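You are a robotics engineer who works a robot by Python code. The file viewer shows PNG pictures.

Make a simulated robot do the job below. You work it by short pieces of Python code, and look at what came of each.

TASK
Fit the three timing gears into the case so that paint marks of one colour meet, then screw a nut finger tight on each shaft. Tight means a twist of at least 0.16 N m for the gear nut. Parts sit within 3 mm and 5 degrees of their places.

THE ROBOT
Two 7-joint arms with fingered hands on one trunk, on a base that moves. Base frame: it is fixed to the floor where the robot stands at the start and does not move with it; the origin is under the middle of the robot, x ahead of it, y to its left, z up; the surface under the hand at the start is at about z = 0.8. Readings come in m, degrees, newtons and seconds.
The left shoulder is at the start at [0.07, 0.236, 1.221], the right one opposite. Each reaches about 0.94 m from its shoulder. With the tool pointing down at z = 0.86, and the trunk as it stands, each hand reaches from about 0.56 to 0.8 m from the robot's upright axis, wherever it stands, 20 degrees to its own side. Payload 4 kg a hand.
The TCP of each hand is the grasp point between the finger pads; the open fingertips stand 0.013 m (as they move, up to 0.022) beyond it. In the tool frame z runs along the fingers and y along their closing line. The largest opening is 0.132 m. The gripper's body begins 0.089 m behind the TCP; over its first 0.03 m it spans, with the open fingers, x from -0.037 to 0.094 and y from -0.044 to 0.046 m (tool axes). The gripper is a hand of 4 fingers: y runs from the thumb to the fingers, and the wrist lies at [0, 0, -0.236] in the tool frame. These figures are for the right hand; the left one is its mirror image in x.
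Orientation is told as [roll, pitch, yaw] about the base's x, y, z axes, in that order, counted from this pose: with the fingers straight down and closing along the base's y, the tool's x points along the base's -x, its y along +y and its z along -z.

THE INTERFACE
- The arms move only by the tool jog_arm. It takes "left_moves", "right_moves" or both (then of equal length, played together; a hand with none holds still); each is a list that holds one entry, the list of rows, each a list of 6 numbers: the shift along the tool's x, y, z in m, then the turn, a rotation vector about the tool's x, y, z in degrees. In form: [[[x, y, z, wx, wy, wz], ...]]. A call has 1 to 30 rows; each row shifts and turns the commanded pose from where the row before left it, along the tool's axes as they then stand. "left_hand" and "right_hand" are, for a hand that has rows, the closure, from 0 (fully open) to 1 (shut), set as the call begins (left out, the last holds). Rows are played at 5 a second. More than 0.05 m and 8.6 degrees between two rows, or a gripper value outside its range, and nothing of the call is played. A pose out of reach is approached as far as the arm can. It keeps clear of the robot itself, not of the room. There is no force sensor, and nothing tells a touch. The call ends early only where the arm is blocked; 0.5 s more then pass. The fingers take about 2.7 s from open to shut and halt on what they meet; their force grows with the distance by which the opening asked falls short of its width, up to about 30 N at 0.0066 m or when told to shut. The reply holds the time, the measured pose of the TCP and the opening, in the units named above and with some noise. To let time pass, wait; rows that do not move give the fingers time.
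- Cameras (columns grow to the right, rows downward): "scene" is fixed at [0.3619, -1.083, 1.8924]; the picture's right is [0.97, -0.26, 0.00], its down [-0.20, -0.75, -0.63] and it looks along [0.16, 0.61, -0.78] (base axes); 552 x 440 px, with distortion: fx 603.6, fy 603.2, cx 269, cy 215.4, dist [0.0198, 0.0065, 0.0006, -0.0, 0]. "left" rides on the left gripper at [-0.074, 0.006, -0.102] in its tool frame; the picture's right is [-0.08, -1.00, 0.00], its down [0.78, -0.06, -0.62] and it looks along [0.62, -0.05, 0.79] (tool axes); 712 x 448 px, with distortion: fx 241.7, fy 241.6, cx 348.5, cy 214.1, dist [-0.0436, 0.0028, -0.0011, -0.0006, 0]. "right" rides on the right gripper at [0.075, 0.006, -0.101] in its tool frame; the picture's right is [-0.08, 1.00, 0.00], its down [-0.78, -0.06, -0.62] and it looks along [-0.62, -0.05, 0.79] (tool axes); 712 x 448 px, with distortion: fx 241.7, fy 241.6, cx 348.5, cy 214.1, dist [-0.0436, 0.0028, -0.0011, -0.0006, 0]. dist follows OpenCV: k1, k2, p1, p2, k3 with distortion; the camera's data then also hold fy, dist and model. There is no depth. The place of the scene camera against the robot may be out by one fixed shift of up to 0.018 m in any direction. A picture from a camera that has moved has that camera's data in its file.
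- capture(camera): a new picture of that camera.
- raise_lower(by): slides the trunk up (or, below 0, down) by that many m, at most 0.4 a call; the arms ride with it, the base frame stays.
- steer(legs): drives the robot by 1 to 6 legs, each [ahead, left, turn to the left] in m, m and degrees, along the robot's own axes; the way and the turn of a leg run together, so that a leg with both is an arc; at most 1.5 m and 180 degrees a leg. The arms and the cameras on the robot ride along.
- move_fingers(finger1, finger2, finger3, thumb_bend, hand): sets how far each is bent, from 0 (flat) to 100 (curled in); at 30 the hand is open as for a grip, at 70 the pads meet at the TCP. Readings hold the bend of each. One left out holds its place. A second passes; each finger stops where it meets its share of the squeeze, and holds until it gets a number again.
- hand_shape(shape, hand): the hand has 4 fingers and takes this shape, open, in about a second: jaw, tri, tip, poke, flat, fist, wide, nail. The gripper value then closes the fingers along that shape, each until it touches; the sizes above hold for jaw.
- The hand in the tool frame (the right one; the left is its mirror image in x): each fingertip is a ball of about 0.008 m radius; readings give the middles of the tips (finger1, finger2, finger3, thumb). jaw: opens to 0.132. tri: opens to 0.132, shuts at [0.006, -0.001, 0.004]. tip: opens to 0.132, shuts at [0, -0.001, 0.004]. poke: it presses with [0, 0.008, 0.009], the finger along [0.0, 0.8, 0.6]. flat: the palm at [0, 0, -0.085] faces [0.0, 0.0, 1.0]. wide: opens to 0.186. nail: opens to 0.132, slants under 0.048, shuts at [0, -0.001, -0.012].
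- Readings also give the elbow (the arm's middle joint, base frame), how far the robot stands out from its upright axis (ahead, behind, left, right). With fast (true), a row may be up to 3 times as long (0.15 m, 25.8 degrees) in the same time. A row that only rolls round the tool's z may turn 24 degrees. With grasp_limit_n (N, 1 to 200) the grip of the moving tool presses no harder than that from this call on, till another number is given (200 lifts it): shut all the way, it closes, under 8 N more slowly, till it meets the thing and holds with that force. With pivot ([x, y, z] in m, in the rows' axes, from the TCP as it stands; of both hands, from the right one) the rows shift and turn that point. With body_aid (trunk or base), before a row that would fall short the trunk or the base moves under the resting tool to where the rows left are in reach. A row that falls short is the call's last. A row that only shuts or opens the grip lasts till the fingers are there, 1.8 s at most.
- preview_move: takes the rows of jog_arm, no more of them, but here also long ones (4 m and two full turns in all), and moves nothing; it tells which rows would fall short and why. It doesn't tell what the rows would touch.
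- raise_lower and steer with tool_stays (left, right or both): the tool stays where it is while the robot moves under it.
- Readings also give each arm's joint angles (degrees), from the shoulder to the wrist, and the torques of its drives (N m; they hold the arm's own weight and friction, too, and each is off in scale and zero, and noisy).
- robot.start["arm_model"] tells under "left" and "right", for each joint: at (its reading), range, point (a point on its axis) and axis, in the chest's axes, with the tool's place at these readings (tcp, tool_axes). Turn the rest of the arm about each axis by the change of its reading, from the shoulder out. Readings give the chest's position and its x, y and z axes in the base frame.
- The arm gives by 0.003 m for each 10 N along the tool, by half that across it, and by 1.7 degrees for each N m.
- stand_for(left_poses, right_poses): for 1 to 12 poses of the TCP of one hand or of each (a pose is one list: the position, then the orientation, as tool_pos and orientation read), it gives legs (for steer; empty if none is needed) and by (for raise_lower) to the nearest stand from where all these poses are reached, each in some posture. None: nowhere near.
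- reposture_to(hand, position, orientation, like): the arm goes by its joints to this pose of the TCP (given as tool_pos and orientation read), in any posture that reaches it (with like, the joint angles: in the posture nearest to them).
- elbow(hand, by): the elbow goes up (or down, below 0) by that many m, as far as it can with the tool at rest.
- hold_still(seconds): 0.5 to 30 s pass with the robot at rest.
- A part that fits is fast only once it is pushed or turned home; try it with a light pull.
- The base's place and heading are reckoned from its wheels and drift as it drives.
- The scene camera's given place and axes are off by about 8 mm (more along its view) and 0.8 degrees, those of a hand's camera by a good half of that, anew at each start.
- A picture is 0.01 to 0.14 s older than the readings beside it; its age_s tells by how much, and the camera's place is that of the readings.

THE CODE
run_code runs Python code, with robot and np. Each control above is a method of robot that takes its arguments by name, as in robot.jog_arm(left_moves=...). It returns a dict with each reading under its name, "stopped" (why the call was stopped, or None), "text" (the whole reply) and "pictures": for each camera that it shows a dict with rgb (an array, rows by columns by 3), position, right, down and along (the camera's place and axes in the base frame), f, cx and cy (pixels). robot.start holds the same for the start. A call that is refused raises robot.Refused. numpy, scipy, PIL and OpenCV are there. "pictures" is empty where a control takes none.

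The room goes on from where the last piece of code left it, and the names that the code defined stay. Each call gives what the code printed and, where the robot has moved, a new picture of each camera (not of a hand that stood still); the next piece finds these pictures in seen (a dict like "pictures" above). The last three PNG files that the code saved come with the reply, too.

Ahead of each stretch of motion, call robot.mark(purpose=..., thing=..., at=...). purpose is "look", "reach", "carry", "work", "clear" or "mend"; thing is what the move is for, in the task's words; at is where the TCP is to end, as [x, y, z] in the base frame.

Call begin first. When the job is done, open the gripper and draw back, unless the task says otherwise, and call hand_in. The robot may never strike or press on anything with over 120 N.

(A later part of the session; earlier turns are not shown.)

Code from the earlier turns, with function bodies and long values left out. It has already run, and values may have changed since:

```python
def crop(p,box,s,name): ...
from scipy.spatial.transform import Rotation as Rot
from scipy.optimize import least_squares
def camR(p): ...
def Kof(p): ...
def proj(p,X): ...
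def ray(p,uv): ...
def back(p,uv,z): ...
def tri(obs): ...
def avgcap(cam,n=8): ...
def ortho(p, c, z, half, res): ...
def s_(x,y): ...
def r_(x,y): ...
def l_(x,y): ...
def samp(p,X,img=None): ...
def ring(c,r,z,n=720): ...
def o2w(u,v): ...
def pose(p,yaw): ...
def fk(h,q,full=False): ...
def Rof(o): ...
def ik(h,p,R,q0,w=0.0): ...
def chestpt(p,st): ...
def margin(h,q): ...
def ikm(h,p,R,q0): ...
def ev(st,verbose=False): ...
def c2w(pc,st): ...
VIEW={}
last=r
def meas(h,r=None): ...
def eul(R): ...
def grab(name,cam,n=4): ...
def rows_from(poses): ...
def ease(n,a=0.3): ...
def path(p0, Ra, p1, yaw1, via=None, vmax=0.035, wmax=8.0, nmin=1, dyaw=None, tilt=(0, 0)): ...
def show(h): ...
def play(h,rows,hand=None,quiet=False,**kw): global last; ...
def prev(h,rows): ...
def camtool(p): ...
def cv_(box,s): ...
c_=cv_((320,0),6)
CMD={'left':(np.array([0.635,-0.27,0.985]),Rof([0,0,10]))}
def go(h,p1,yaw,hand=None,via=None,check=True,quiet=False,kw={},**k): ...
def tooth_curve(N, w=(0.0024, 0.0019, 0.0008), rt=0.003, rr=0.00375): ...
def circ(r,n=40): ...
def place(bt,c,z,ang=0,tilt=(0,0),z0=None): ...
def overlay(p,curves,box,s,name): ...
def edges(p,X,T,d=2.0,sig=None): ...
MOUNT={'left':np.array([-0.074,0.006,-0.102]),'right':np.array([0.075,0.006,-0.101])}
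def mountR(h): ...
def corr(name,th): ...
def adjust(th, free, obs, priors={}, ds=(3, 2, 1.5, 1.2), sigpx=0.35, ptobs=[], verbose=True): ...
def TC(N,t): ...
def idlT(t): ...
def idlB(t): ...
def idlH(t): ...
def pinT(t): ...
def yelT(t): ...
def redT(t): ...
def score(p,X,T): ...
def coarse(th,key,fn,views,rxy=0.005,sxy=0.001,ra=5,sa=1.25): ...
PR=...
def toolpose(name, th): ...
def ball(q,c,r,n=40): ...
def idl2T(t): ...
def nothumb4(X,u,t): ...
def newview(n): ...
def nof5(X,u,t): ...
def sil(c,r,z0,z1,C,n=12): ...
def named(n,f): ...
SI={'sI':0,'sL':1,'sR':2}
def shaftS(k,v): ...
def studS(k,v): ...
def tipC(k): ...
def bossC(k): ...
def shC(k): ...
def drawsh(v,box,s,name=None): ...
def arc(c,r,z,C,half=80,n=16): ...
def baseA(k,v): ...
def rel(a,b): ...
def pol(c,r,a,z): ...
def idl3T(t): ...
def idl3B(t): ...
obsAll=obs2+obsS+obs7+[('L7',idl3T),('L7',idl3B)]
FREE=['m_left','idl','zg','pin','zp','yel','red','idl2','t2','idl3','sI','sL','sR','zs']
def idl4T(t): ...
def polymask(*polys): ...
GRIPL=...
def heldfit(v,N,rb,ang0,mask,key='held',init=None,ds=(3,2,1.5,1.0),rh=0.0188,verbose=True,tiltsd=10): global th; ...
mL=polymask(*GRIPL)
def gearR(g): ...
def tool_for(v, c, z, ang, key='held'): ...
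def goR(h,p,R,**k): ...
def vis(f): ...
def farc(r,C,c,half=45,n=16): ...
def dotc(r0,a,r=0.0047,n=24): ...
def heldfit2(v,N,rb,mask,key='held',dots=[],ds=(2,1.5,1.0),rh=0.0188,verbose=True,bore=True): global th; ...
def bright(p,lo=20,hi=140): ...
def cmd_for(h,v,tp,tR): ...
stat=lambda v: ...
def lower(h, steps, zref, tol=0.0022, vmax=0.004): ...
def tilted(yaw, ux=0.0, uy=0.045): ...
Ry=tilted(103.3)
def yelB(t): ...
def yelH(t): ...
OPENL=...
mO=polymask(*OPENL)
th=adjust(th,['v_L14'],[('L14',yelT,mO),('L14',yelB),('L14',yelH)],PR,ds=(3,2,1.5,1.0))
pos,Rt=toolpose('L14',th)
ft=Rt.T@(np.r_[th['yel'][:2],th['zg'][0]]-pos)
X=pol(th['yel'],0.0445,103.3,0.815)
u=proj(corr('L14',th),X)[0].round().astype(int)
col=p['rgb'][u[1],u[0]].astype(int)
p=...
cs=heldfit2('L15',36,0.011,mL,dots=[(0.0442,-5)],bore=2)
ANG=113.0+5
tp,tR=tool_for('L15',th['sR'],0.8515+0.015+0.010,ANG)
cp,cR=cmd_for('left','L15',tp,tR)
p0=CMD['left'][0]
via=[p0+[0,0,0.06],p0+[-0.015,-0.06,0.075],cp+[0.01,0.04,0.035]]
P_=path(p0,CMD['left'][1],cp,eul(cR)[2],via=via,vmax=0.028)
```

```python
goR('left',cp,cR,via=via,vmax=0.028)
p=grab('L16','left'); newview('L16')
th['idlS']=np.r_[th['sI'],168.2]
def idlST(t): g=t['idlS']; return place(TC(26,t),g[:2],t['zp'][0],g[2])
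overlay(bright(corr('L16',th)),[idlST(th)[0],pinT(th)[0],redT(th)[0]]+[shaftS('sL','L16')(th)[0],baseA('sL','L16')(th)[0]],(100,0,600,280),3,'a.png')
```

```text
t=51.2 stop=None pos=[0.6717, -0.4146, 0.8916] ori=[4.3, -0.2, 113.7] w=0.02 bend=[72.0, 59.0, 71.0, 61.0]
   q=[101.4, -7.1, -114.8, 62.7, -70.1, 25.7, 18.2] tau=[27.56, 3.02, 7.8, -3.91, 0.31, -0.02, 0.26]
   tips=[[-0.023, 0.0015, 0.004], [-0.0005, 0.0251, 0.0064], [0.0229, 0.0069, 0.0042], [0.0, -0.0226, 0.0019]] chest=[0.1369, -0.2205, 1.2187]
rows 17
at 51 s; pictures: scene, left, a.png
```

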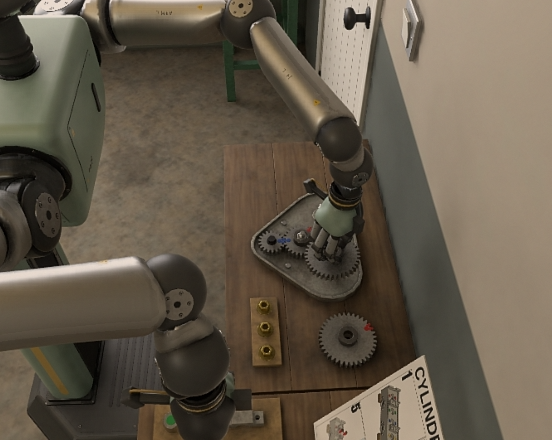

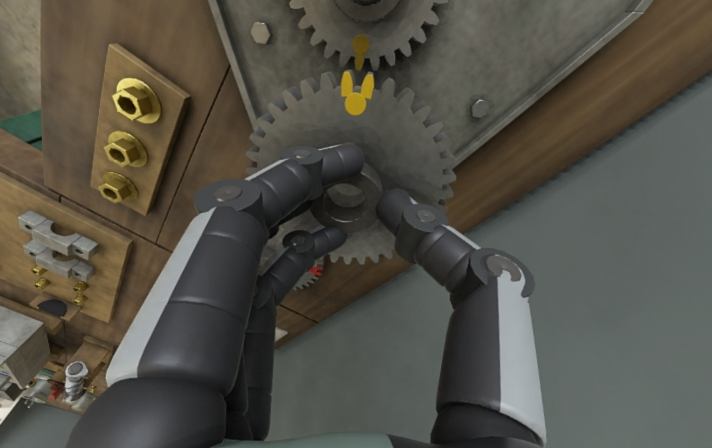

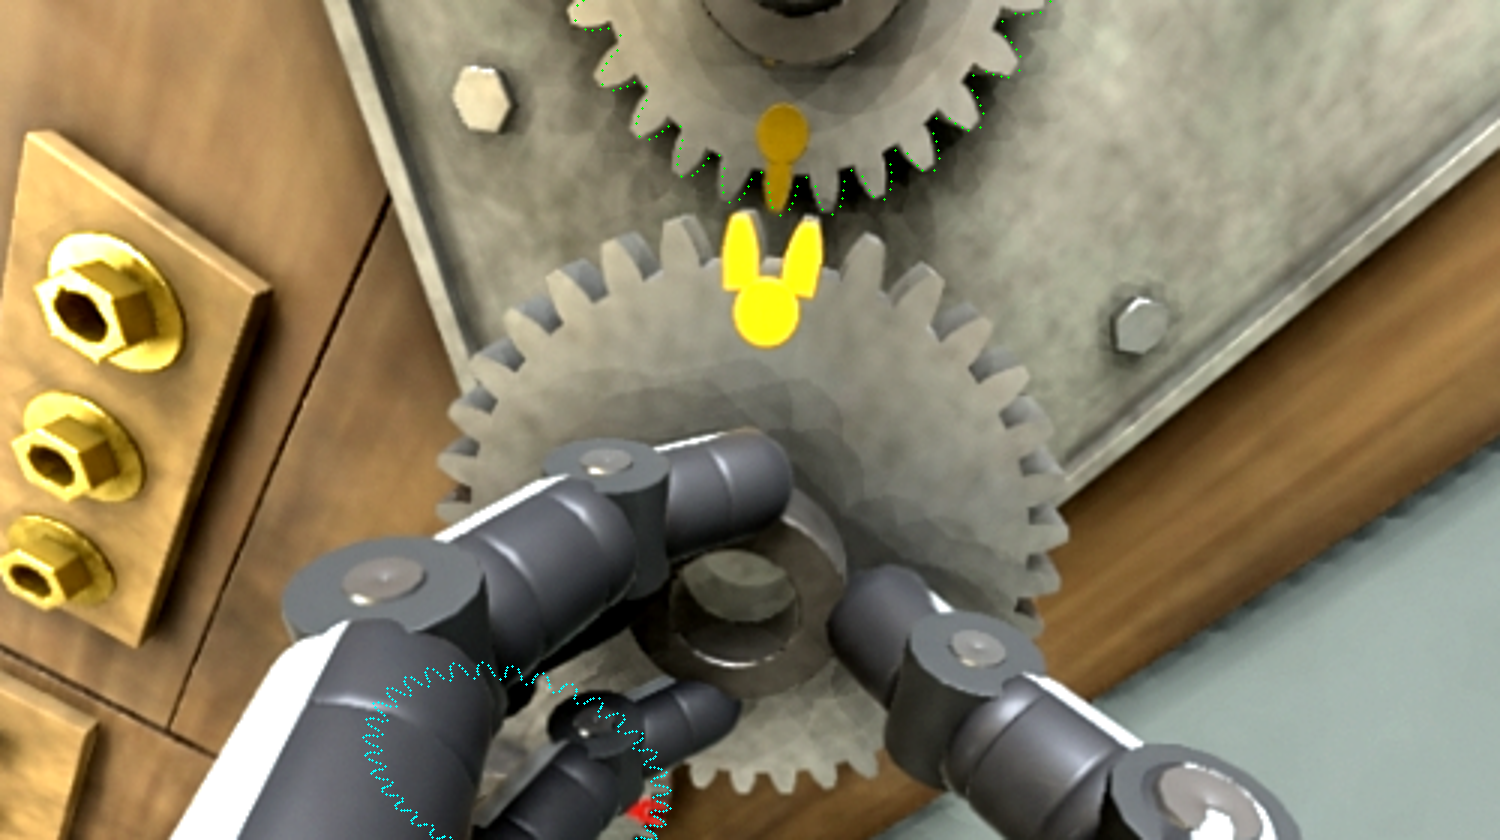

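```python
def hexc(R,n=4):
    v=R*np.exp(1j*np.radians(60*np.arange(7))); s=(np.arange(n)+1)/(n+1)
    b=np.concatenate([v[i]+(v[i+1]-v[i])*s for i in range(6)]); t=np.repeat(np.diff(v)/abs(np.diff(v)),n); return b,t
L2c=corr('L2',th)
th['bz']=np.array([0.8148,0.0062])
for k,uv in [('bA',c_(129,798)),('bB',c_(637,1041)),('bC',c_(858,175))]: th[k]=np.r_[back(L2c,uv,0.8148)[0][:2],0]
def boltH(k): return named(k,lambda t:place(hexc(t['bz'][1]),t[k],t['bz'][0],t[k][2]))
BH={k:boltH(k) for k in ['bA','bB','bC']}
coarse(th,'bA',BH['bA'],['L7','L10','L11','L2'],0.002,0.0005,30,5)
coarse(th,'bB',BH['bB'],['L7','L10','L11','L2'],0.002,0.0005,30,5)
coarse(th,'bC',BH['bC'],['L2','L16'],0.002,0.0005,30,5)
obsB=[(v,BH[k]) for v in ['L1','L2','L7','L10','L11'] for k in ['bA','bB']]+[('L2',BH['bC']),('L3',BH['bC']),('L3',BH['bA']),('L9',BH['bA']),('L16',BH['bB']),('L16',BH['bC'])]
# the case as one rigid template
th['case']=np.r_[th['sI'],-11.6]
def casept(t,k):
    c=t['case']; r,a={'sI':(0,0),'pin':(0.066,180),'sL':(0.093,55.385),'sR':(0.093,-55.385)}[k]
    return c[:2]+r*np.array([np.cos(np.radians(a+c[2])),np.sin(np.radians(a+c[2]))])
mI=lambda X,u,t:u[:,1]<67
obs16=[('L16',idlST,mI)]
obs9=[('L9',f(k,'L9')) for k in SI for f in (shaftS,baseA)]
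obsAll2=obsAll+obsB+obs16+obs9+stat('L10')+stat('L11')+[('L13',yelT,mO),('L14',yelT,mO)]
PR['idlS']=(np.r_[th['sI'],168.2],np.array([0.0003,0.0003,1]))
th=adjust(th,FREE+['bA','bB','bC','bz','idlS']+['v_L%d'%i for i in (1,2,3,4,5,7,9,10,11,13,14,16)],obsAll2,PR,ds=(2,1.2,1.0),verbose=False)
for k in FREE+['bA','bB','bC','bz','idlS','v_L16']: print(k,th[k].round(4))
print(rel('pin','sI'),rel('sI','sL'),rel('sI','sR'))
s=least_squares(lambda c:np.concatenate([casept({'case':c},k)-th[k][:2] for k in ['sI','pin','sL','sR']])*1000,th['case']); th['case']=s.x; print(s.x,s.fun.round(2))
cs=heldfit('L16',36,0.011,ANG,mL,init=(np.array([0,0.0001,0.0153]),(0,0)))
cs=heldfit2('L16',36,0.011,mL,dots=[(0.0442,-5)],bore=2)
overlay(bright(corr('L16',th)),cs+[idlST(th)[0],BH['bB'](th)[0],BH['bC'](th)[0]],(230,0,510,280),4,'a.png')
```

```text
bA (np.float64(17.9253281764543), array([ 0.61049346, -0.26772266, 20.        ]))
bB (np.float64(16.29902380556326), array([ 0.58717536, -0.38213286, 20.        ]))
bC (np.float64(7.043490850843434), array([ 0.72978805, -0.3523308 , 20.        ]))
m_left [ 0.0035 -0.0007  0.0045  0.0618 -0.0065  0.1961]
idl [ 0.5985 -0.0726 26.9366]
zg [0.8151]
pin [ 0.5672 -0.3188 -1.6372]
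zp [0.8267]
yel [ 0.7481 -0.1116 98.3227]
red [ 0.6531 -0.5771 18.3298]
idl2 [ 0.5966 -0.1351 25.9471]
t2 [ 0.8148  0.0719 -0.0471]
idl3 [ 0.5972 -0.1344 26.7302]
sI [ 0.632  -0.3324]
sL [ 0.6993 -0.2678]
sR [ 0.6684 -0.4175]
zs [0.8128 0.8403 0.8512]
bA [ 0.6102 -0.2682 17.9914]
bB [ 0.5868 -0.3822 18.8956]
bC [ 0.7299 -0.3523 18.8057]
bz [0.8158 0.0061]
idlS [  0.6319  -0.3323 167.9877]
v_L16 [ 0.0005 -0.      0.      0.0003 -0.0437 -0.0676]
(np.float64(66.17), np.float64(-11.83)) (np.float64(93.28), np.float64(43.81)) (np.float64(92.6), np.float64(-66.87))
[  0.63199831  -0.33210798 -11.61598559] [ 0.02  0.24  0.13 -0.04 -0.13 -0.   -0.02 -0.2 ]
L16:T:203/0.13 L16:B:40/0.40 L16:H:9/0.43
held [  0.6698  -0.4186   0.8755 118.1804  -2.4525  -2.8639] +- [0.     0.0001 0.0001 0.0474 0.1333 0.1393]
face in tool [0.0007 0.0003 0.0158] up in tool [-0.0636  0.1001 -0.9929] tilt deg 3.77 ang-yaw 4.57
L16:T:204/0.13 L16:B:40/0.38 L16:H:9/0.45 L16:D:24/0.14 L16:M:16/0.15
held [  0.6697  -0.4185   0.8756 118.1821  -2.443   -2.8783] +- [0.     0.0001 0.0001 0.0458 0.1292 0.1351]
face in tool [0.0006 0.0003 0.0158] up in tool [-0.0636  0.1004 -0.9929] tilt deg 3.78 ang-yaw 4.57
at 51 s; pictures: a.png
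```

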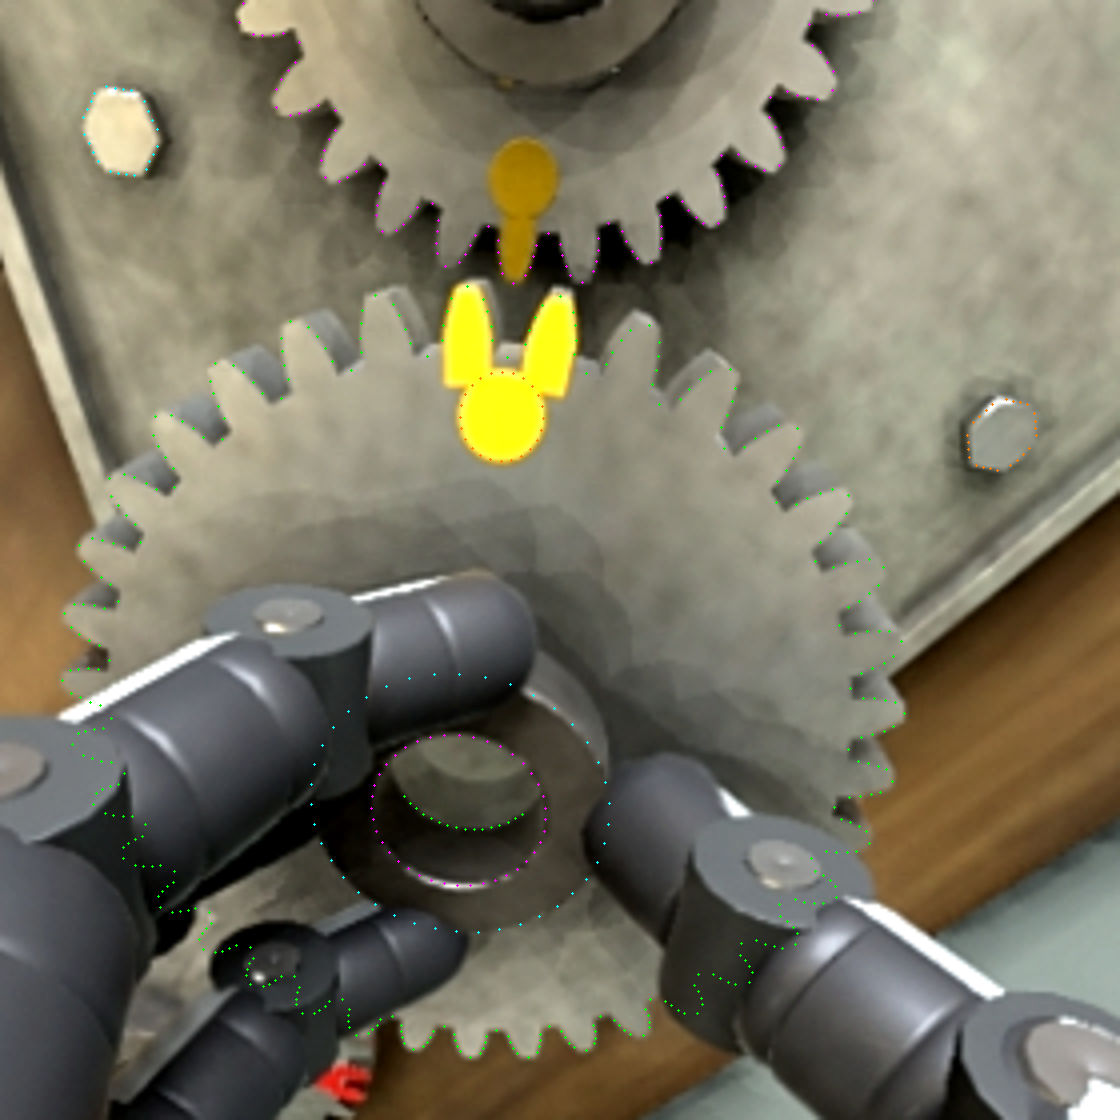

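```python
for k in SI: th[k]=(casept(th,k)+th[k])/2
ANG=118.15
tp,tR=tool_for('L16',th['sR'],0.8585,ANG); cp,cR=cmd_for('left','L16',tp,tR); print(cp,eul(cR))
goR('left',cp,cR,via=[cp+[0,0,0.012]],vmax=0.007)
p=grab('L17','left'); newview('L17')
th=adjust(th,['v_L17'],[('L17',idlST,mI),('L17',BH['bB']),('L17',BH['bC'])],PR,ds=(2.5,1.5,1.0))
th['held']=np.r_[th['sR'],0.8585,ANG,0,0]
cs=heldfit2('L17',36,0.011,mL,dots=[(0.0442,-5)],bore=0,ds=(3,2,1.5,1)); print(th['sR'])
overlay(bright(corr('L17',th)),cs+[idlST(th)[0],BH['bB'](th)[0],BH['bC'](th)[0]],(220,0,520,280),4,'a.png')
```

```text
[ 0.6703724  -0.4157678   0.87296639] [  5.99848262  -3.63942596 113.66081221]
t=53.0 stop=None pos=[0.6714, -0.415, 0.8722] ori=[6.1, -3.7, 113.4] w=0.0197 bend=[72.0, 59.0, 71.0, 61.0]
   q=[99.1, -11.8, -118.8, 53.9, -71.7, 31.6, 13.8] tau=[27.24, 2.62, 6.33, -4.31, 0.05, 0.18, 0.32]
   tips=[[-0.023, 0.0015, 0.004], [-0.0005, 0.0251, 0.0064], [0.0229, 0.0069, 0.0042], [0.0, -0.0226, 0.0019]] chest=[0.1369, -0.2207, 1.2187]
rows 4
L17:idlST:78/0.15 L17:bB:24/0.21 L17:bC:24/0.19
v_L17 [-0.0006 -0.      0.0007 -0.0014  0.051   0.0595] +- [0.0002 0.0002 0.0001 0.0865 0.0757 0.047 ]
L17:T:199/0.12 L17:B:35/0.47 L17:H:10/0.42 L17:D:24/0.21
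held [  0.6681  -0.4175   0.8575 118.0801  -0.5435   0.1559] +- [0.     0.0001 0.0001 0.0447 0.1408 0.1508]
face in tool [0.0007 0.0002 0.0158] up in tool [-0.0719  0.1003 -0.9924] tilt deg 0.57 ang-yaw 4.64
[ 0.6683445  -0.41761344]
at 53 s; pictures: scene, left, a.png
```

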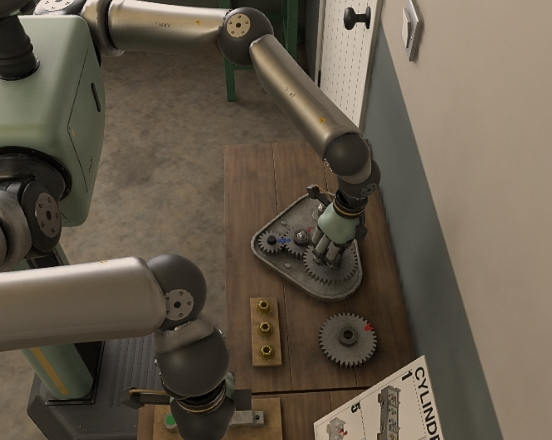

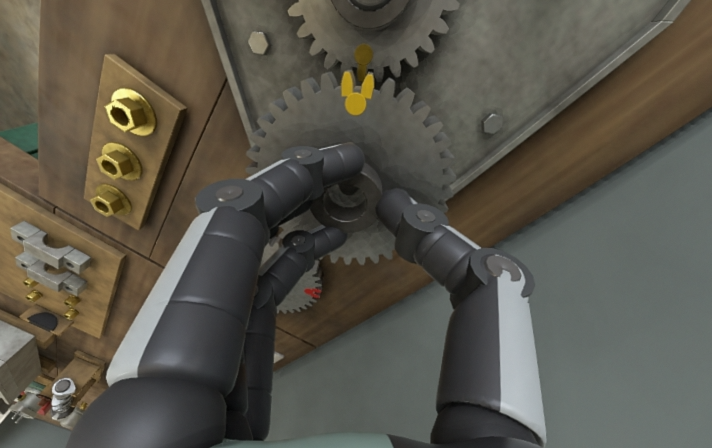

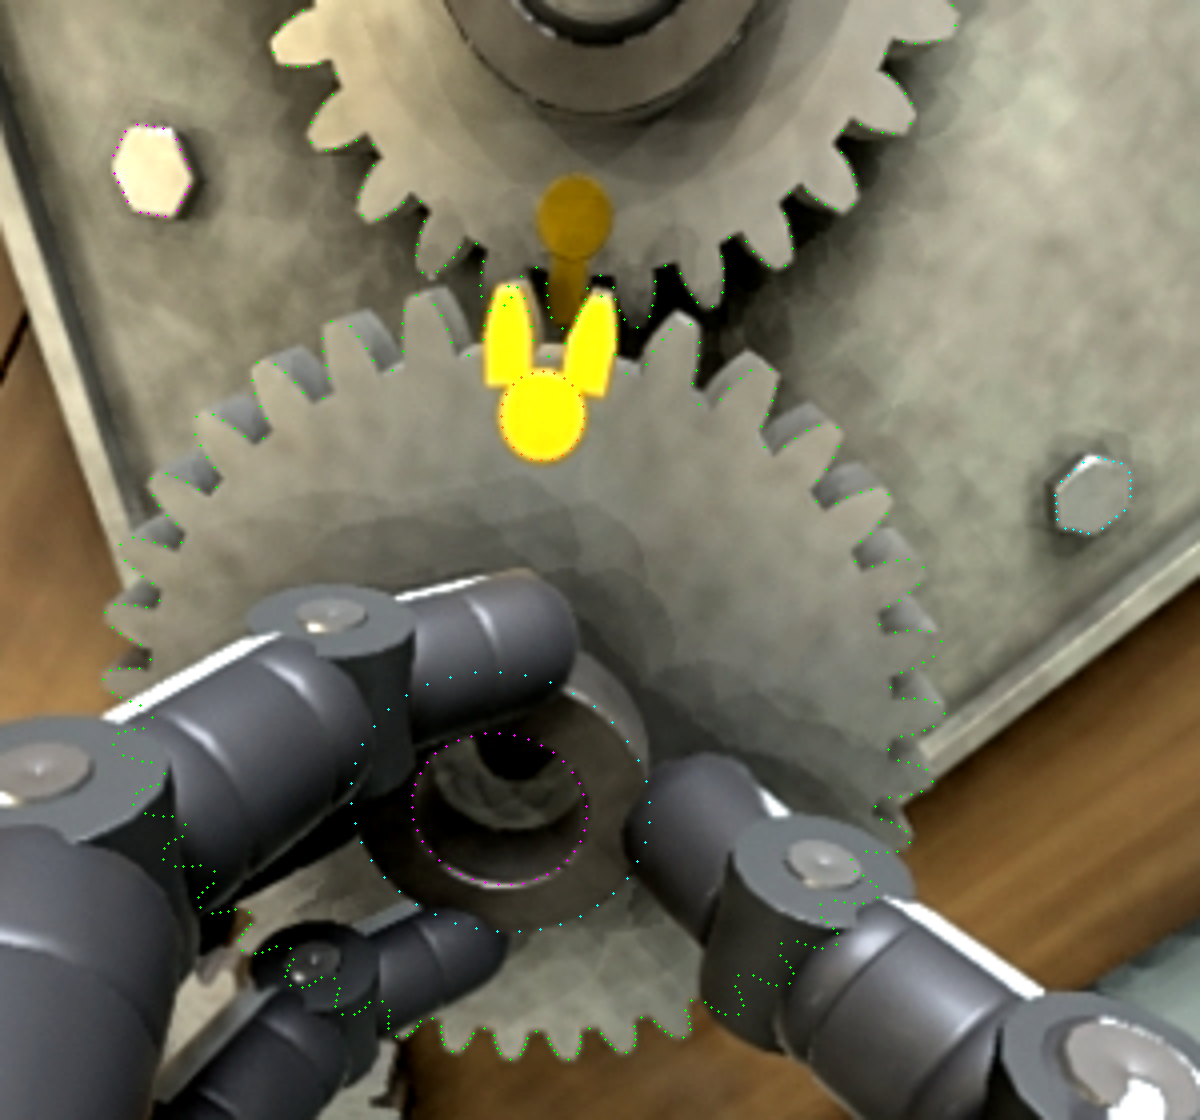

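```python
pos,Rt=toolpose('L17',th); print(pos)
ok=lower('left',[0.010,0.011,0.0098],pos[2]+0.0003)
p=grab('L18','left'); newview('L18')
th=adjust(th,['v_L18'],[('L18',idlST,mI),('L18',BH['bB']),('L18',BH['bC'])],PR,ds=(3,2.5,1.5,1.0))
pos2,_=toolpose('L18',th)
th['held']=np.r_[th['sR'],th['held'][2]+pos2[2]-pos[2],ANG,0,0]
cs=heldfit2('L18',36,0.011,mL,dots=[(0.0442,-5)],bore=0,ds=(3,2,1.5,1))
overlay(bright(corr('L18',th)),cs+[idlST(th)[0]],(220,0,520,280),4,'a.png')
```

```text
[ 0.66998417 -0.41702983  0.87325193]
rows 4
want 0.8636 is 0.8631 [6.1, -3.7, 113.4] [26.88, 1.32, 6.39, -4.17, 0.08, 0.46, 0.24] None
rows 4
want 0.8526 is 0.8529 [6.2, -3.6, 113.4] [26.5, 2.56, 5.04, -3.57, -0.74, 0.28, 0.28] None
rows 4
want 0.8428 is 0.8427 [6.2, -3.6, 113.5] [24.91, 0.95, 4.87, -2.83, -1.0, 0.78, 0.19] None
L18:idlST:65/0.15 L18:bB:22/0.42 L18:bC:24/0.21
v_L18 [-0.0013  0.0002 -0.      0.0275  0.0796  0.004 ] +- [0.0002 0.0002 0.0001 0.0894 0.0726 0.0447]
L18:T:205/0.13 L18:B:30/0.45 L18:H:11/0.44 L18:D:24/0.23
held [  0.6682  -0.4182   0.8272 117.9405  -0.5416  -0.0478] +- [0.     0.0001 0.0001 0.0462 0.1443 0.1405]
face in tool [0.0006 0.0002 0.0159] up in tool [-0.0708  0.1029 -0.9922] tilt deg 0.54 ang-yaw 4.47
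at 56 s; pictures: scene, left, a.png
```

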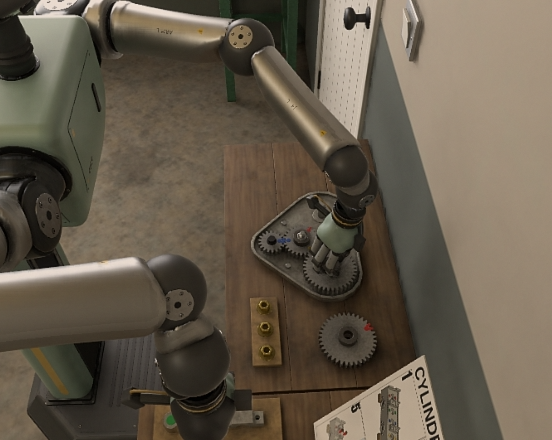

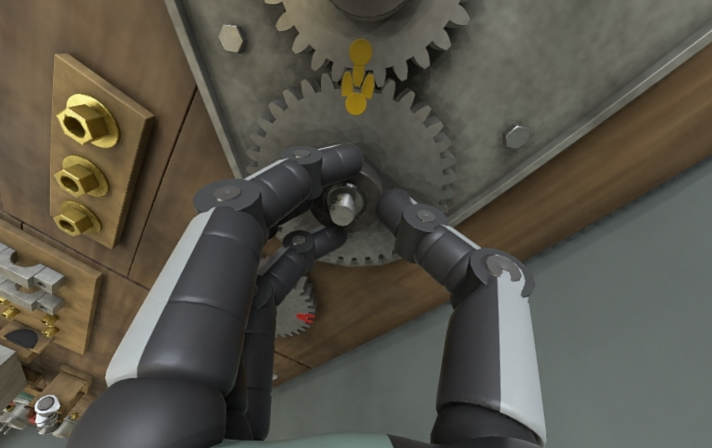

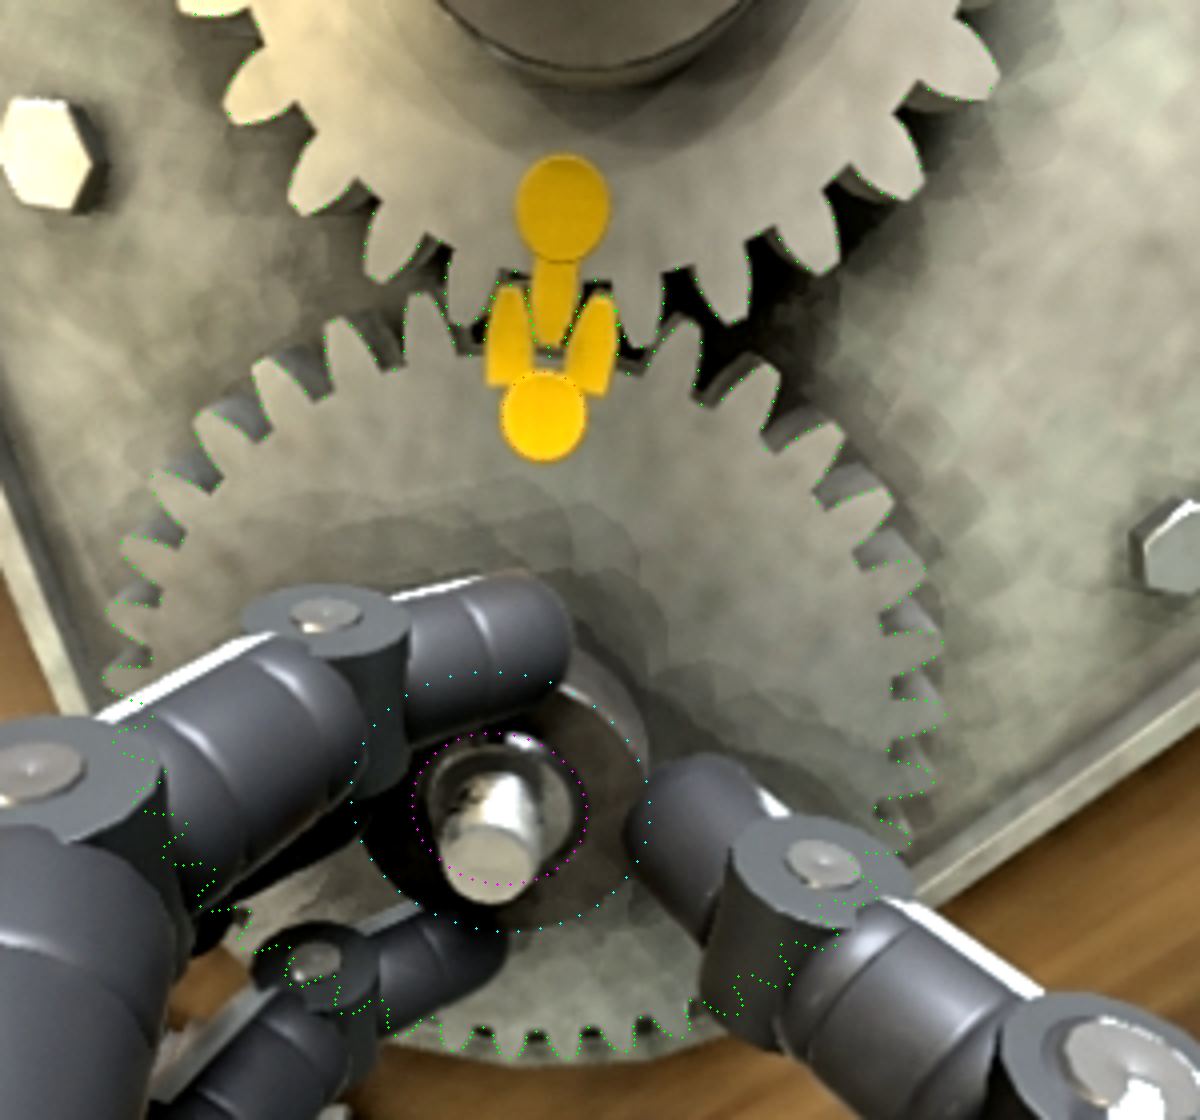

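```python
robot.mark(purpose='clear',thing='timing gear with the yellow mark',at=[0.60,0.02,0.99])
play('left',[[0]*6],hand=0.55)
p0=CMD['left'][0]
go('left',(0.60,0.02,0.99),95,via=[p0+[0,0,0.10],p0+[-0.01,0.05,0.15]],vmax=0.045)
p=grab('L19','left'); newview('L19'); grab('S19','scene')
st=(0.1307,-0.2177,-13.4,0)
q0=np.array(last['right_joint angles'])
for tgt,yw in [((0.60,-0.56,0.97),110)]:
    pc,Rz=chestpt(tgt,st); q1,e=ikm('right',pc,Rz.T@Rof([0,0,yw]),np.array([120,30,-120,100,-60,10,-60])); print(q1.round(),e)
    for s in np.linspace(0,1,11):
        pp,R,pts=fk('right',q0+(q1-q0)*s,True); print(round(s,1),c2w(pp,st).round(3),(Rz@R[:,2]).round(2),'elbow',c2w(pts[3],st).round(2),'wrist',c2w(pts[5],st).round(2),'cam',c2w(pp+R@[0.095,0,-0.1],st).round(2))
print('table back corner',back(corr('L13',th),[(577,131),(400,290)],0.8))
```

```text
t=61.9 stop=None pos=[0.6746, -0.4127, 0.8435] ori=[5.2, -3.6, 113.7] w=0.0649 bend=[52.0, 52.0, 52.0, 48.0]
   q=[95.9, -12.7, -120.5, 51.7, -69.9, 29.6, 13.7] tau=[17.22, -3.8, 6.71, 0.18, 0.78, 2.11, 0.31]
   tips=[[-0.0236, 0.0379, 0.0047], [0.0005, 0.0379, 0.0046], [0.0229, 0.0377, 0.0049], [0.0003, -0.0445, 0.0044]] chest=[0.1349, -0.2197, 1.2196]
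t=65.4 stop=None pos=[0.5994, 0.0218, 0.9901] ori=[0.1, -0.2, 95.0] w=0.0599 bend=[52.0, 52.0, 52.0, 52.0]
   q=[134.6, 66.1, -126.1, 128.9, -84.0, 16.5, -13.7] tau=[11.15, -7.68, 6.27, -2.0, 0.08, -0.06, 0.22]
   tips=[[-0.0236, 0.0379, 0.0047], [0.0005, 0.0379, 0.0046], [0.0229, 0.0377, 0.0049], [-0.0001, -0.0399, 0.0029]] chest=[0.135, -0.2179, 1.2205]
rows 15
[ 123.   34. -128.  103.  -66.   22.  -59.] 6.424963557301877e-06
0.0 [ 0.358 -0.787  1.084] [ 0. -0. -1.] elbow [ 0.07 -0.73  1.43] wrist [ 0.36 -0.79  1.32] cam [ 0.27 -0.76  1.18]
0.1 [ 0.357 -0.783  1.044] [ 0.1   0.15 -0.98] elbow [ 0.04 -0.76  1.37] wrist [ 0.33 -0.82  1.28] cam [ 0.25 -0.78  1.14]
0.2 [ 0.375 -0.76   1.003] [ 0.17  0.3  -0.94] elbow [ 0.04 -0.78  1.31] wrist [ 0.33 -0.83  1.23] cam [ 0.26 -0.78  1.08]
0.3 [ 0.407 -0.721  0.969] [ 0.2   0.42 -0.88] elbow [ 0.06 -0.8   1.26] wrist [ 0.36 -0.82  1.18] cam [ 0.3  -0.77  1.03]
0.4 [ 0.446 -0.671  0.946] [ 0.19  0.52 -0.83] elbow [ 0.1  -0.81  1.22] wrist [ 0.4  -0.79  1.14] cam [ 0.34 -0.75  0.99]
0.5 [ 0.483 -0.617  0.934] [ 0.14  0.58 -0.8 ] elbow [ 0.15 -0.81  1.2 ] wrist [ 0.45 -0.75  1.12] cam [ 0.4  -0.72  0.97]
0.6 [ 0.514 -0.567  0.931] [ 0.07  0.59 -0.81] elbow [ 0.21 -0.81  1.2 ] wrist [ 0.5  -0.71  1.12] cam [ 0.45 -0.69  0.96]
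0.7 [ 0.538 -0.531  0.931] [ 0.    0.53 -0.85] elbow [ 0.26 -0.79  1.22] wrist [ 0.54 -0.66  1.13] cam [ 0.5  -0.66  0.97]
0.8 [ 0.557 -0.515  0.934] [-0.04  0.41 -0.91] elbow [ 0.31 -0.77  1.26] wrist [ 0.57 -0.61  1.15] cam [ 0.55 -0.64  0.99]
0.9 [ 0.577 -0.525  0.944] [-0.04  0.23 -0.97] elbow [ 0.34 -0.74  1.31] wrist [ 0.59 -0.58  1.17] cam [ 0.6  -0.64  1.02]
1.0 [ 0.6  -0.56  0.97] [ 0.  0. -1.] elbow [ 0.36 -0.69  1.37] wrist [ 0.6  -0.56  1.21] cam [ 0.63 -0.65  1.07]
table back corner [[ 0.89462253 -0.04859271  0.8       ]
 [ 0.85596379 -0.26185203  0.8       ]]
at 65 s; pictures: scene, left
```

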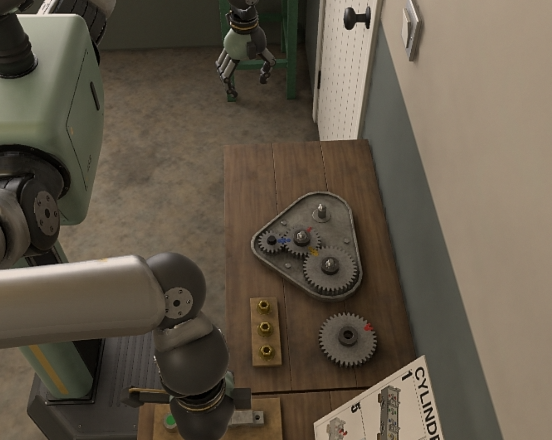

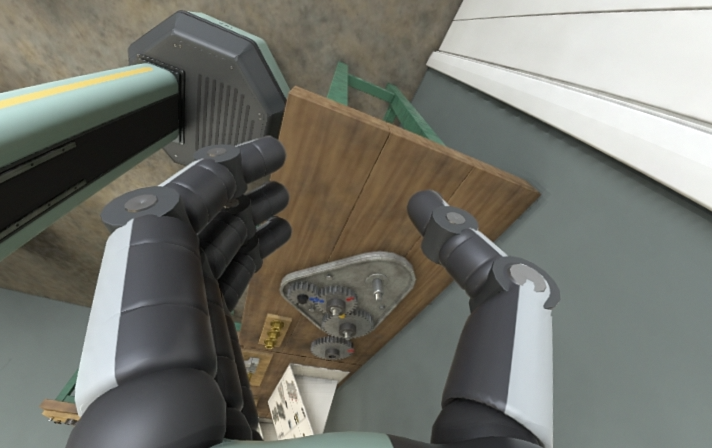

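```python
robot.mark(purpose='reach',thing='timing gear with the red mark',at=[0.653,-0.577,0.829])
last=robot.reposture_to(hand='right',position=[0.61,-0.555,0.97],orientation=[0,0,110],like=[float(x) for x in q1]); show('right'); print(last['text'][:300])
CMD['right']=(np.array([0.61,-0.555,0.97]),Rof([0,0,110]))
p=grab('R2','right'); newview('R2'); print(camtool(p),camtool(VIEW['R1']))
th['yelS']=np.r_[th['sR'],118.0]
def yelST(t): g=t['yelS']; return place(TC(36,t),g[:2],t['zp'][0],g[2])
overlay(corr('R2',th),[idlST(th)[0],pinT(th)[0],redT(th)[0],yelST(th)[0]],(100,0,600,340),3,'a.png')
```

```text
t=70.6 stop=None pos=[0.6094, -0.5551, 0.9689] ori=[0.0, -0.1, 110.1] w=0.1318 bend=[30.0, 30.0, 30.0, 30.0]
   q=[121.2, 34.6, -125.1, 101.5, -69.1, 21.7, -60.3] tau=[19.33, -1.62, 5.75, -2.7, -0.22, -0.06, 0.08]
   tips=[[0.0234, 0.0751, 0.0052], [-0.0001, 0.0744, 0.0044], [-0.0231, 0.0744, 0.0058], [0.0001, -0.0757, 0.0038]] chest=[0.1363, -0.2165, 1.222]
time: 70.6
left_tool_pos: [0.5999, 0.0218, 0.9879]
left_orientation: [0.2, -0.1, 94.9]
left_gripper_width: 0.0599
left_shape: jaw
left_bend: [52.0, 52.0, 52.0, 52.0]
left_fingertips: [[-0.0236, 0.0379, 0.0047], [0.0005, 0.0379, 0.0046], [0.0229, 0.0377, 0.0049], [-0.0001, -0.0399, 0.0029]]
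left_join
(array([ 0.0739,  0.0047, -0.1031]), array([[-0.0775,  0.997 , -0.0022],
       [-0.7838, -0.0623, -0.6179],
       [-0.6162, -0.0461,  0.7863]])) (array([ 0.074 ,  0.006 , -0.1027]), array([[-0.0747,  0.9972,  0.0021],
       [-0.7856, -0.0575, -0.616 ],
       [-0.6142, -0.0477,  0.7877]]))
at 71 s; pictures: scene, right, a.png
```

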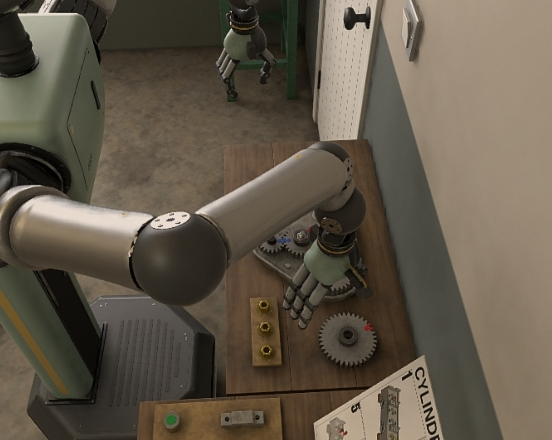

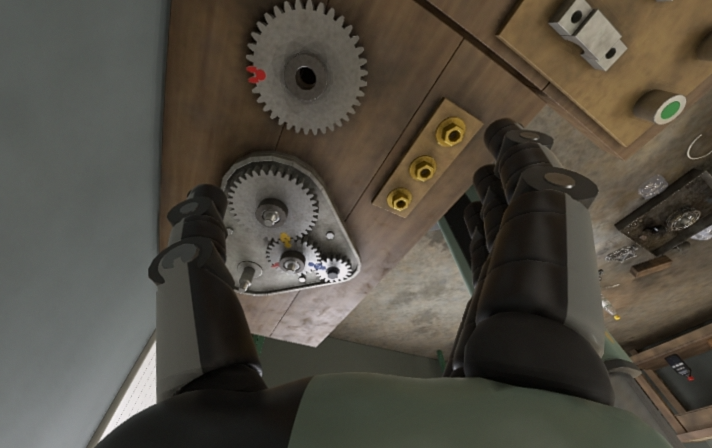

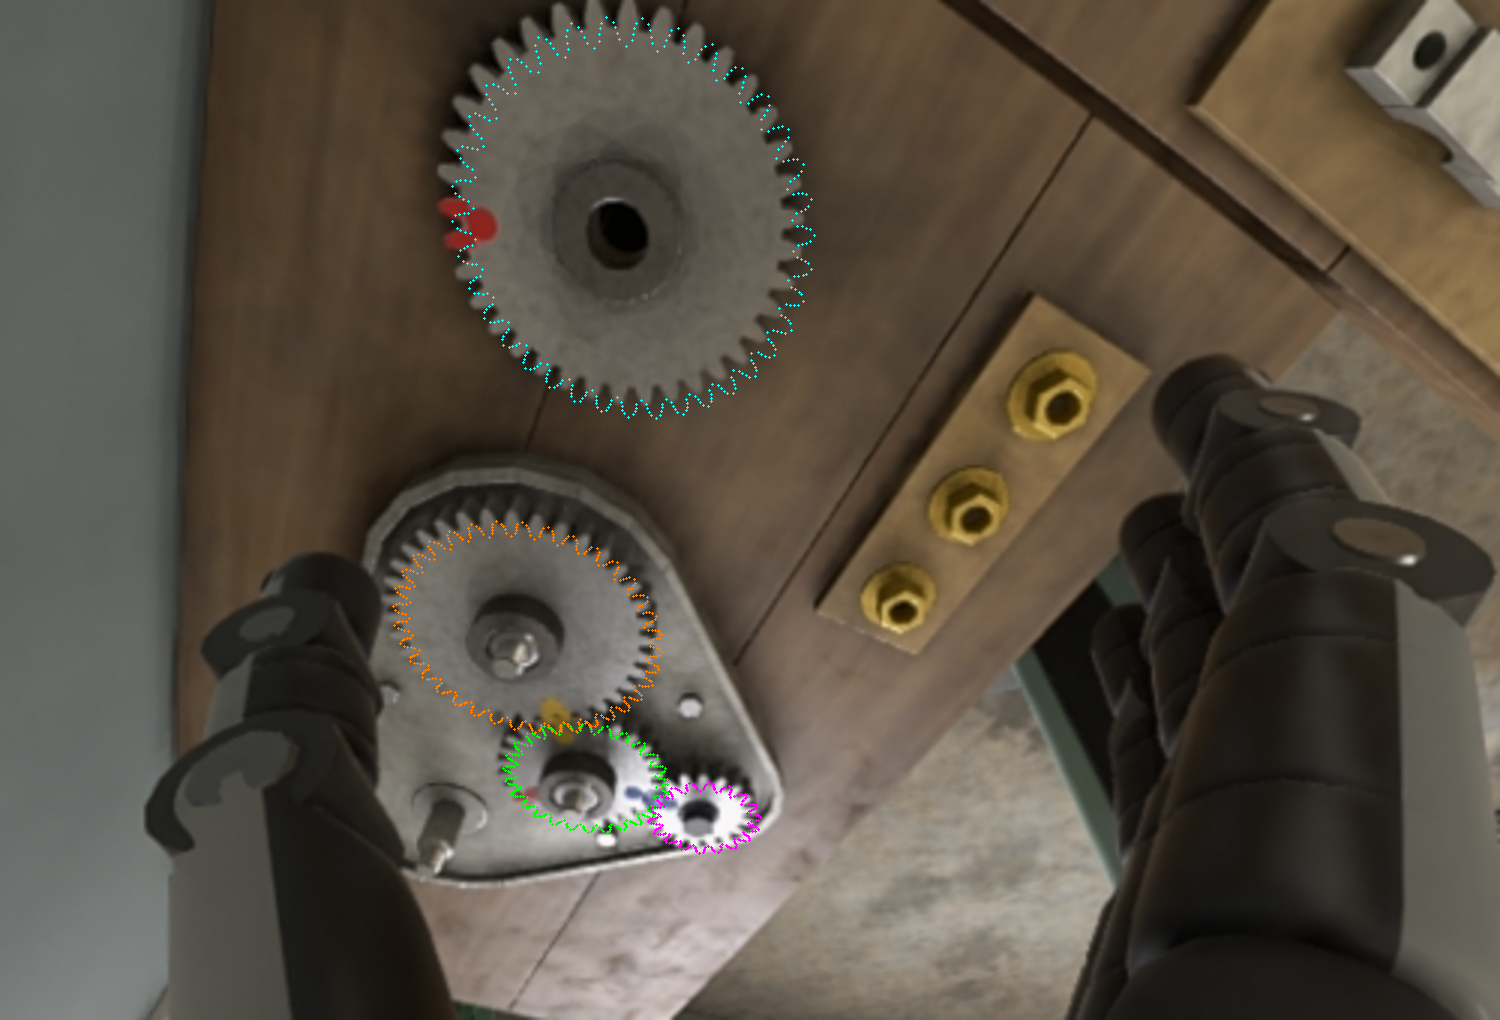

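```python
MOUNT['right']=np.array([0.0745,0.0056,-0.1015])
h_=cv_((100,0),3)
pto=[('R2',lambda t:pol(t['red'],0,0,t['zg'][0]+0.014),h_(617,234),0.5),
('R2',lambda t:pol(t['red'],0.0442,t['red'][2]-5,t['zg'][0]),h_(483,226),0.7),
('R2',lambda t:pol(t['bB'],0,0,t['bz'][0]),h_(691,707),0.5),
('R2',lambda t:pol(t['bA'],0,0,t['bz'][0]),h_(607,839),0.7),
('R2',lambda t:pol(t['sR'],0,0,t['zs'][2]),h_(514,663),1),
('R2',lambda t:pol(t['sL'],0,0,t['zs'][2]),h_(433,866),1)]
PR['m_right']=(0,np.array([.004]*3+[.3]*3))
th=adjust(th,['m_right'],[],PR,ds=(1,),ptobs=pto)
mR2=polymask([(0,180),(228,180),(228,250),(270,400),(0,400)])
obsR2=[('R2',redT),('R2',yelST,mR2),('R2',idlST),('R2',pinT),('R2',BH['bB']),('R2',BH['bA']),('R2',shaftS('sL','R2')),('R2',baseA('sL','R2'))]
PR['yelS']=(np.r_[th['sR'],118.0],np.array([.0004,.0004,1]))
th=adjust(th,['m_right','v_R2','yelS'],obsR2,PR,ds=(2,1.5,1.0))
q=corr('R2',th); pos,Rt=toolpose('R2',th); print(pos,eul(Rt))
overlay(q,[idlST(th)[0],pinT(th)[0],redT(th)[0],yelST(th)[0]]+[ball(q,pos+Rt@np.array(t),r_)[0] for t,r_ in zip(q['rd']['right_fingertips'],[.008,.008,.008,.009])],(170,0,540,300),4,'a.png')
```

```text
m_right [-0.0049  0.0023 -0.0016 -0.119  -0.0015  0.2401] +- [0.001  0.0012 0.0015 0.2656 0.2401 0.1384]
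R2:redT:347/0.10 R2:yelST:346/0.12 R2:idlST:239/0.18 R2:pinT:175/0.14 R2:bB:24/0.18 R2:bA:24/0.14 R2:sLS:24/0.15 R2:sLa:16/0.13
m_right [-0.005   0.0003 -0.0016 -0.5842  0.0547  0.081 ] +- [0.0005 0.0006 0.0006 0.1228 0.1069 0.0963]
v_R2 [-0.      0.0001  0.     -0.028   0.0589 -0.0087] +- [0.0005 0.0005 0.0005 0.095  0.0952 0.0949]
yelS [  0.6682  -0.4181 118.3035] +- [0.0001 0.0001 0.0736]
[ 0.60968594 -0.55405446  0.9707173 ] [  0.18471099  -0.23792904 110.08964345]
at 71 s; pictures: a.png
```

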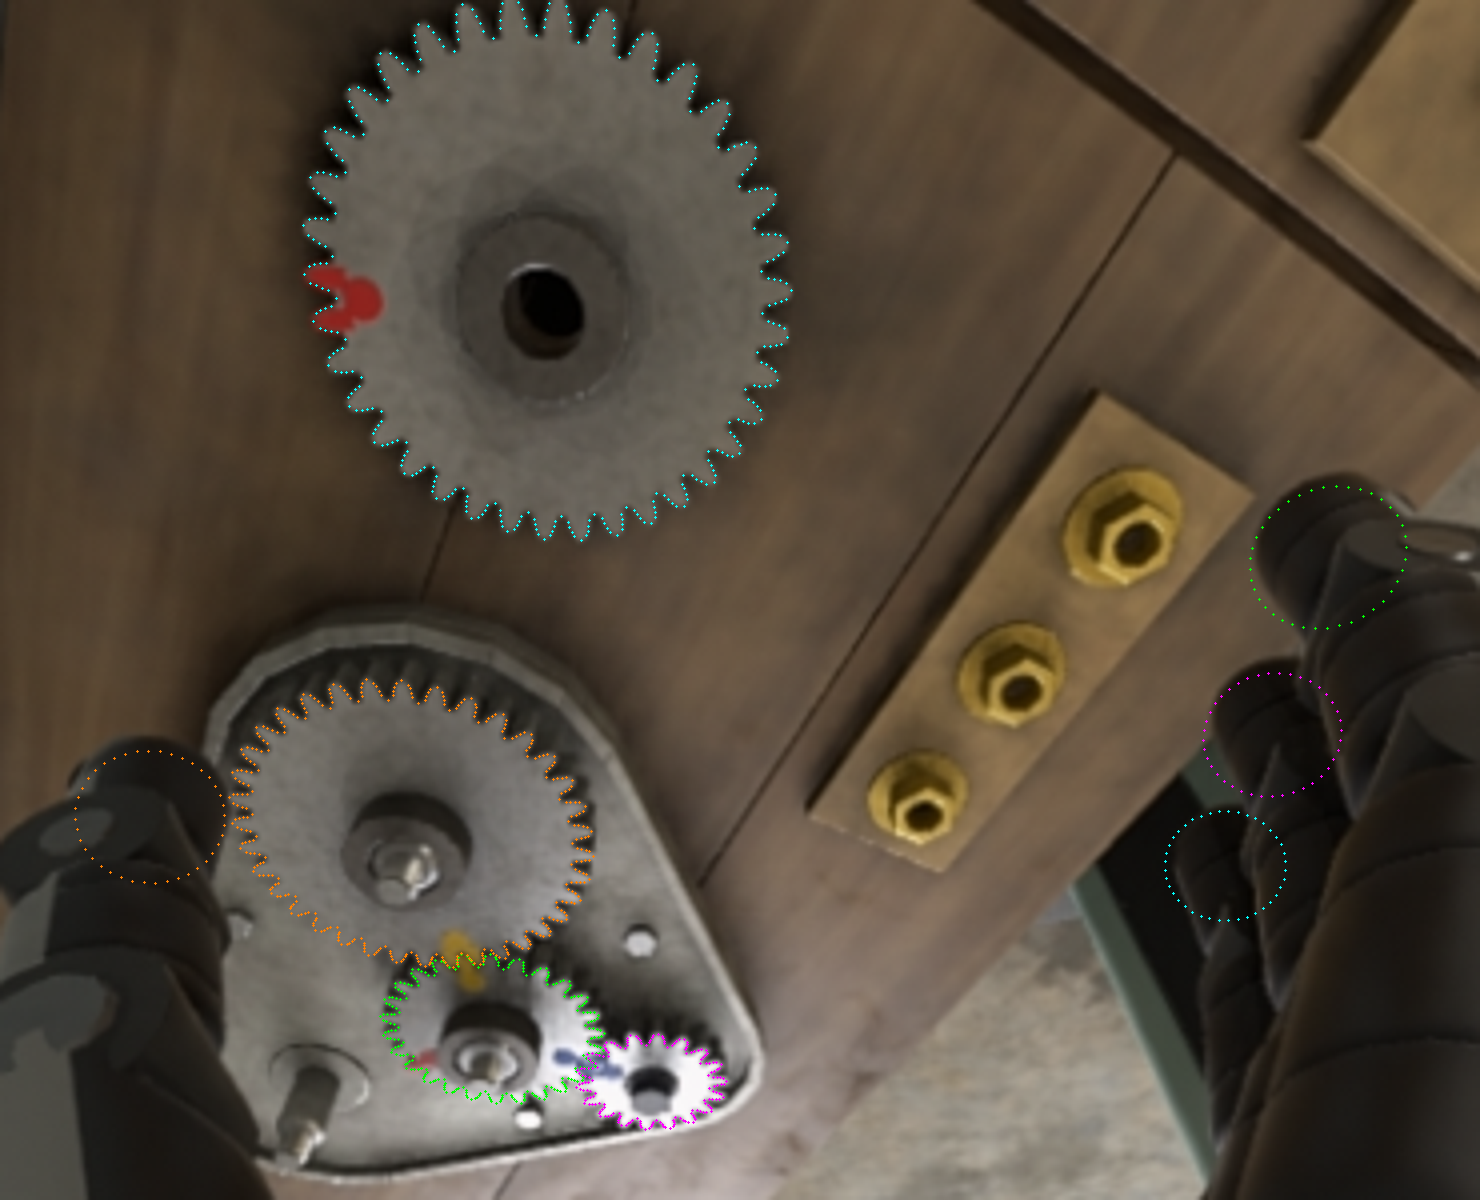

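```python
def readprior(n):
    # average the camera's own pose data with the tool reading
    p=VIEW[n]; h=p['cam']; t,R=meas(h,p['rd']); Rc=camR(p).T@mountR(h)
    dp=(t+R@MOUNT[h]-p['position'])/2; dr=np.degrees(Rot.from_matrix(R@Rc.T).as_rotvec())/2
    PR['v_'+n]=(np.r_[dp,dr],np.array([.0004]*3+[.07]*3))
def newview(n):
    readprior(n); th['v_'+n]=PR['v_'+n][0].copy()
readprior('R2')
Rr=tilted(155,0,0.06)
tc=np.r_[th['red'][:2],0.872]
goR('right',tc,Rr,hand=0.58,via=[tc+[0,0,0.05]])
p=grab('R3','right'); newview('R3')
OPENR=[[(712-x-15,y) for x,y in pl] for pl in OPENL]; GRIPR=[[(712-x-15,y) for x,y in pl] for pl in GRIPL]
mOR=polymask(*OPENR); mGR=polymask(*GRIPR)
th['rR']=np.array([0.0095,0.0187])
def redB(t): g=t['red']; return place(circ(t['rR'][0]),g[:2],t['zg'][0]+t['hub'][0])
def redH(t): g=t['red']; return place(circ(t['rR'][1]),g[:2],t['zg'][0]+t['hub'][0])
q=corr('R3',th); pos,Rt=toolpose('R3',th); print(pos,eul(Rt))
overlay(q,[redT(th)[0],redB(th)[0],redH(th)[0]]+[ball(q,pos+Rt@np.array(t),r_)[0] for t,r_ in zip(q['rd']['right_fingertips'],[.008,.008,.008,.009])],(210,40,500,270),5,'a.png')
```

```text
t=72.6 stop=None pos=[0.653, -0.5786, 0.8718] ori=[3.4, -0.2, 155.1] w=0.0577 bend=[54.0, 54.0, 54.0, 51.0]
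   q=[108.0, 27.6, -127.3, 86.0, -65.5, 16.6, -111.7] tau=[21.7, -0.25, 5.33, -2.5, -0.17, -0.16, 0.05]
   tips=[[0.0227, 0.0341, 0.0048], [0.0007, 0.0344, 0.0043], [-0.0228, 0.0329, 0.0043], [0.0004, -0.0412, 0.0049]] chest=[0.1362, -0.2168, 1.2168]
rows 8
[ 0.65227442 -0.57784472  0.87225675] [  3.38420098  -0.24074666 155.06965003]
at 73 s; pictures: scene, right, a.png
```

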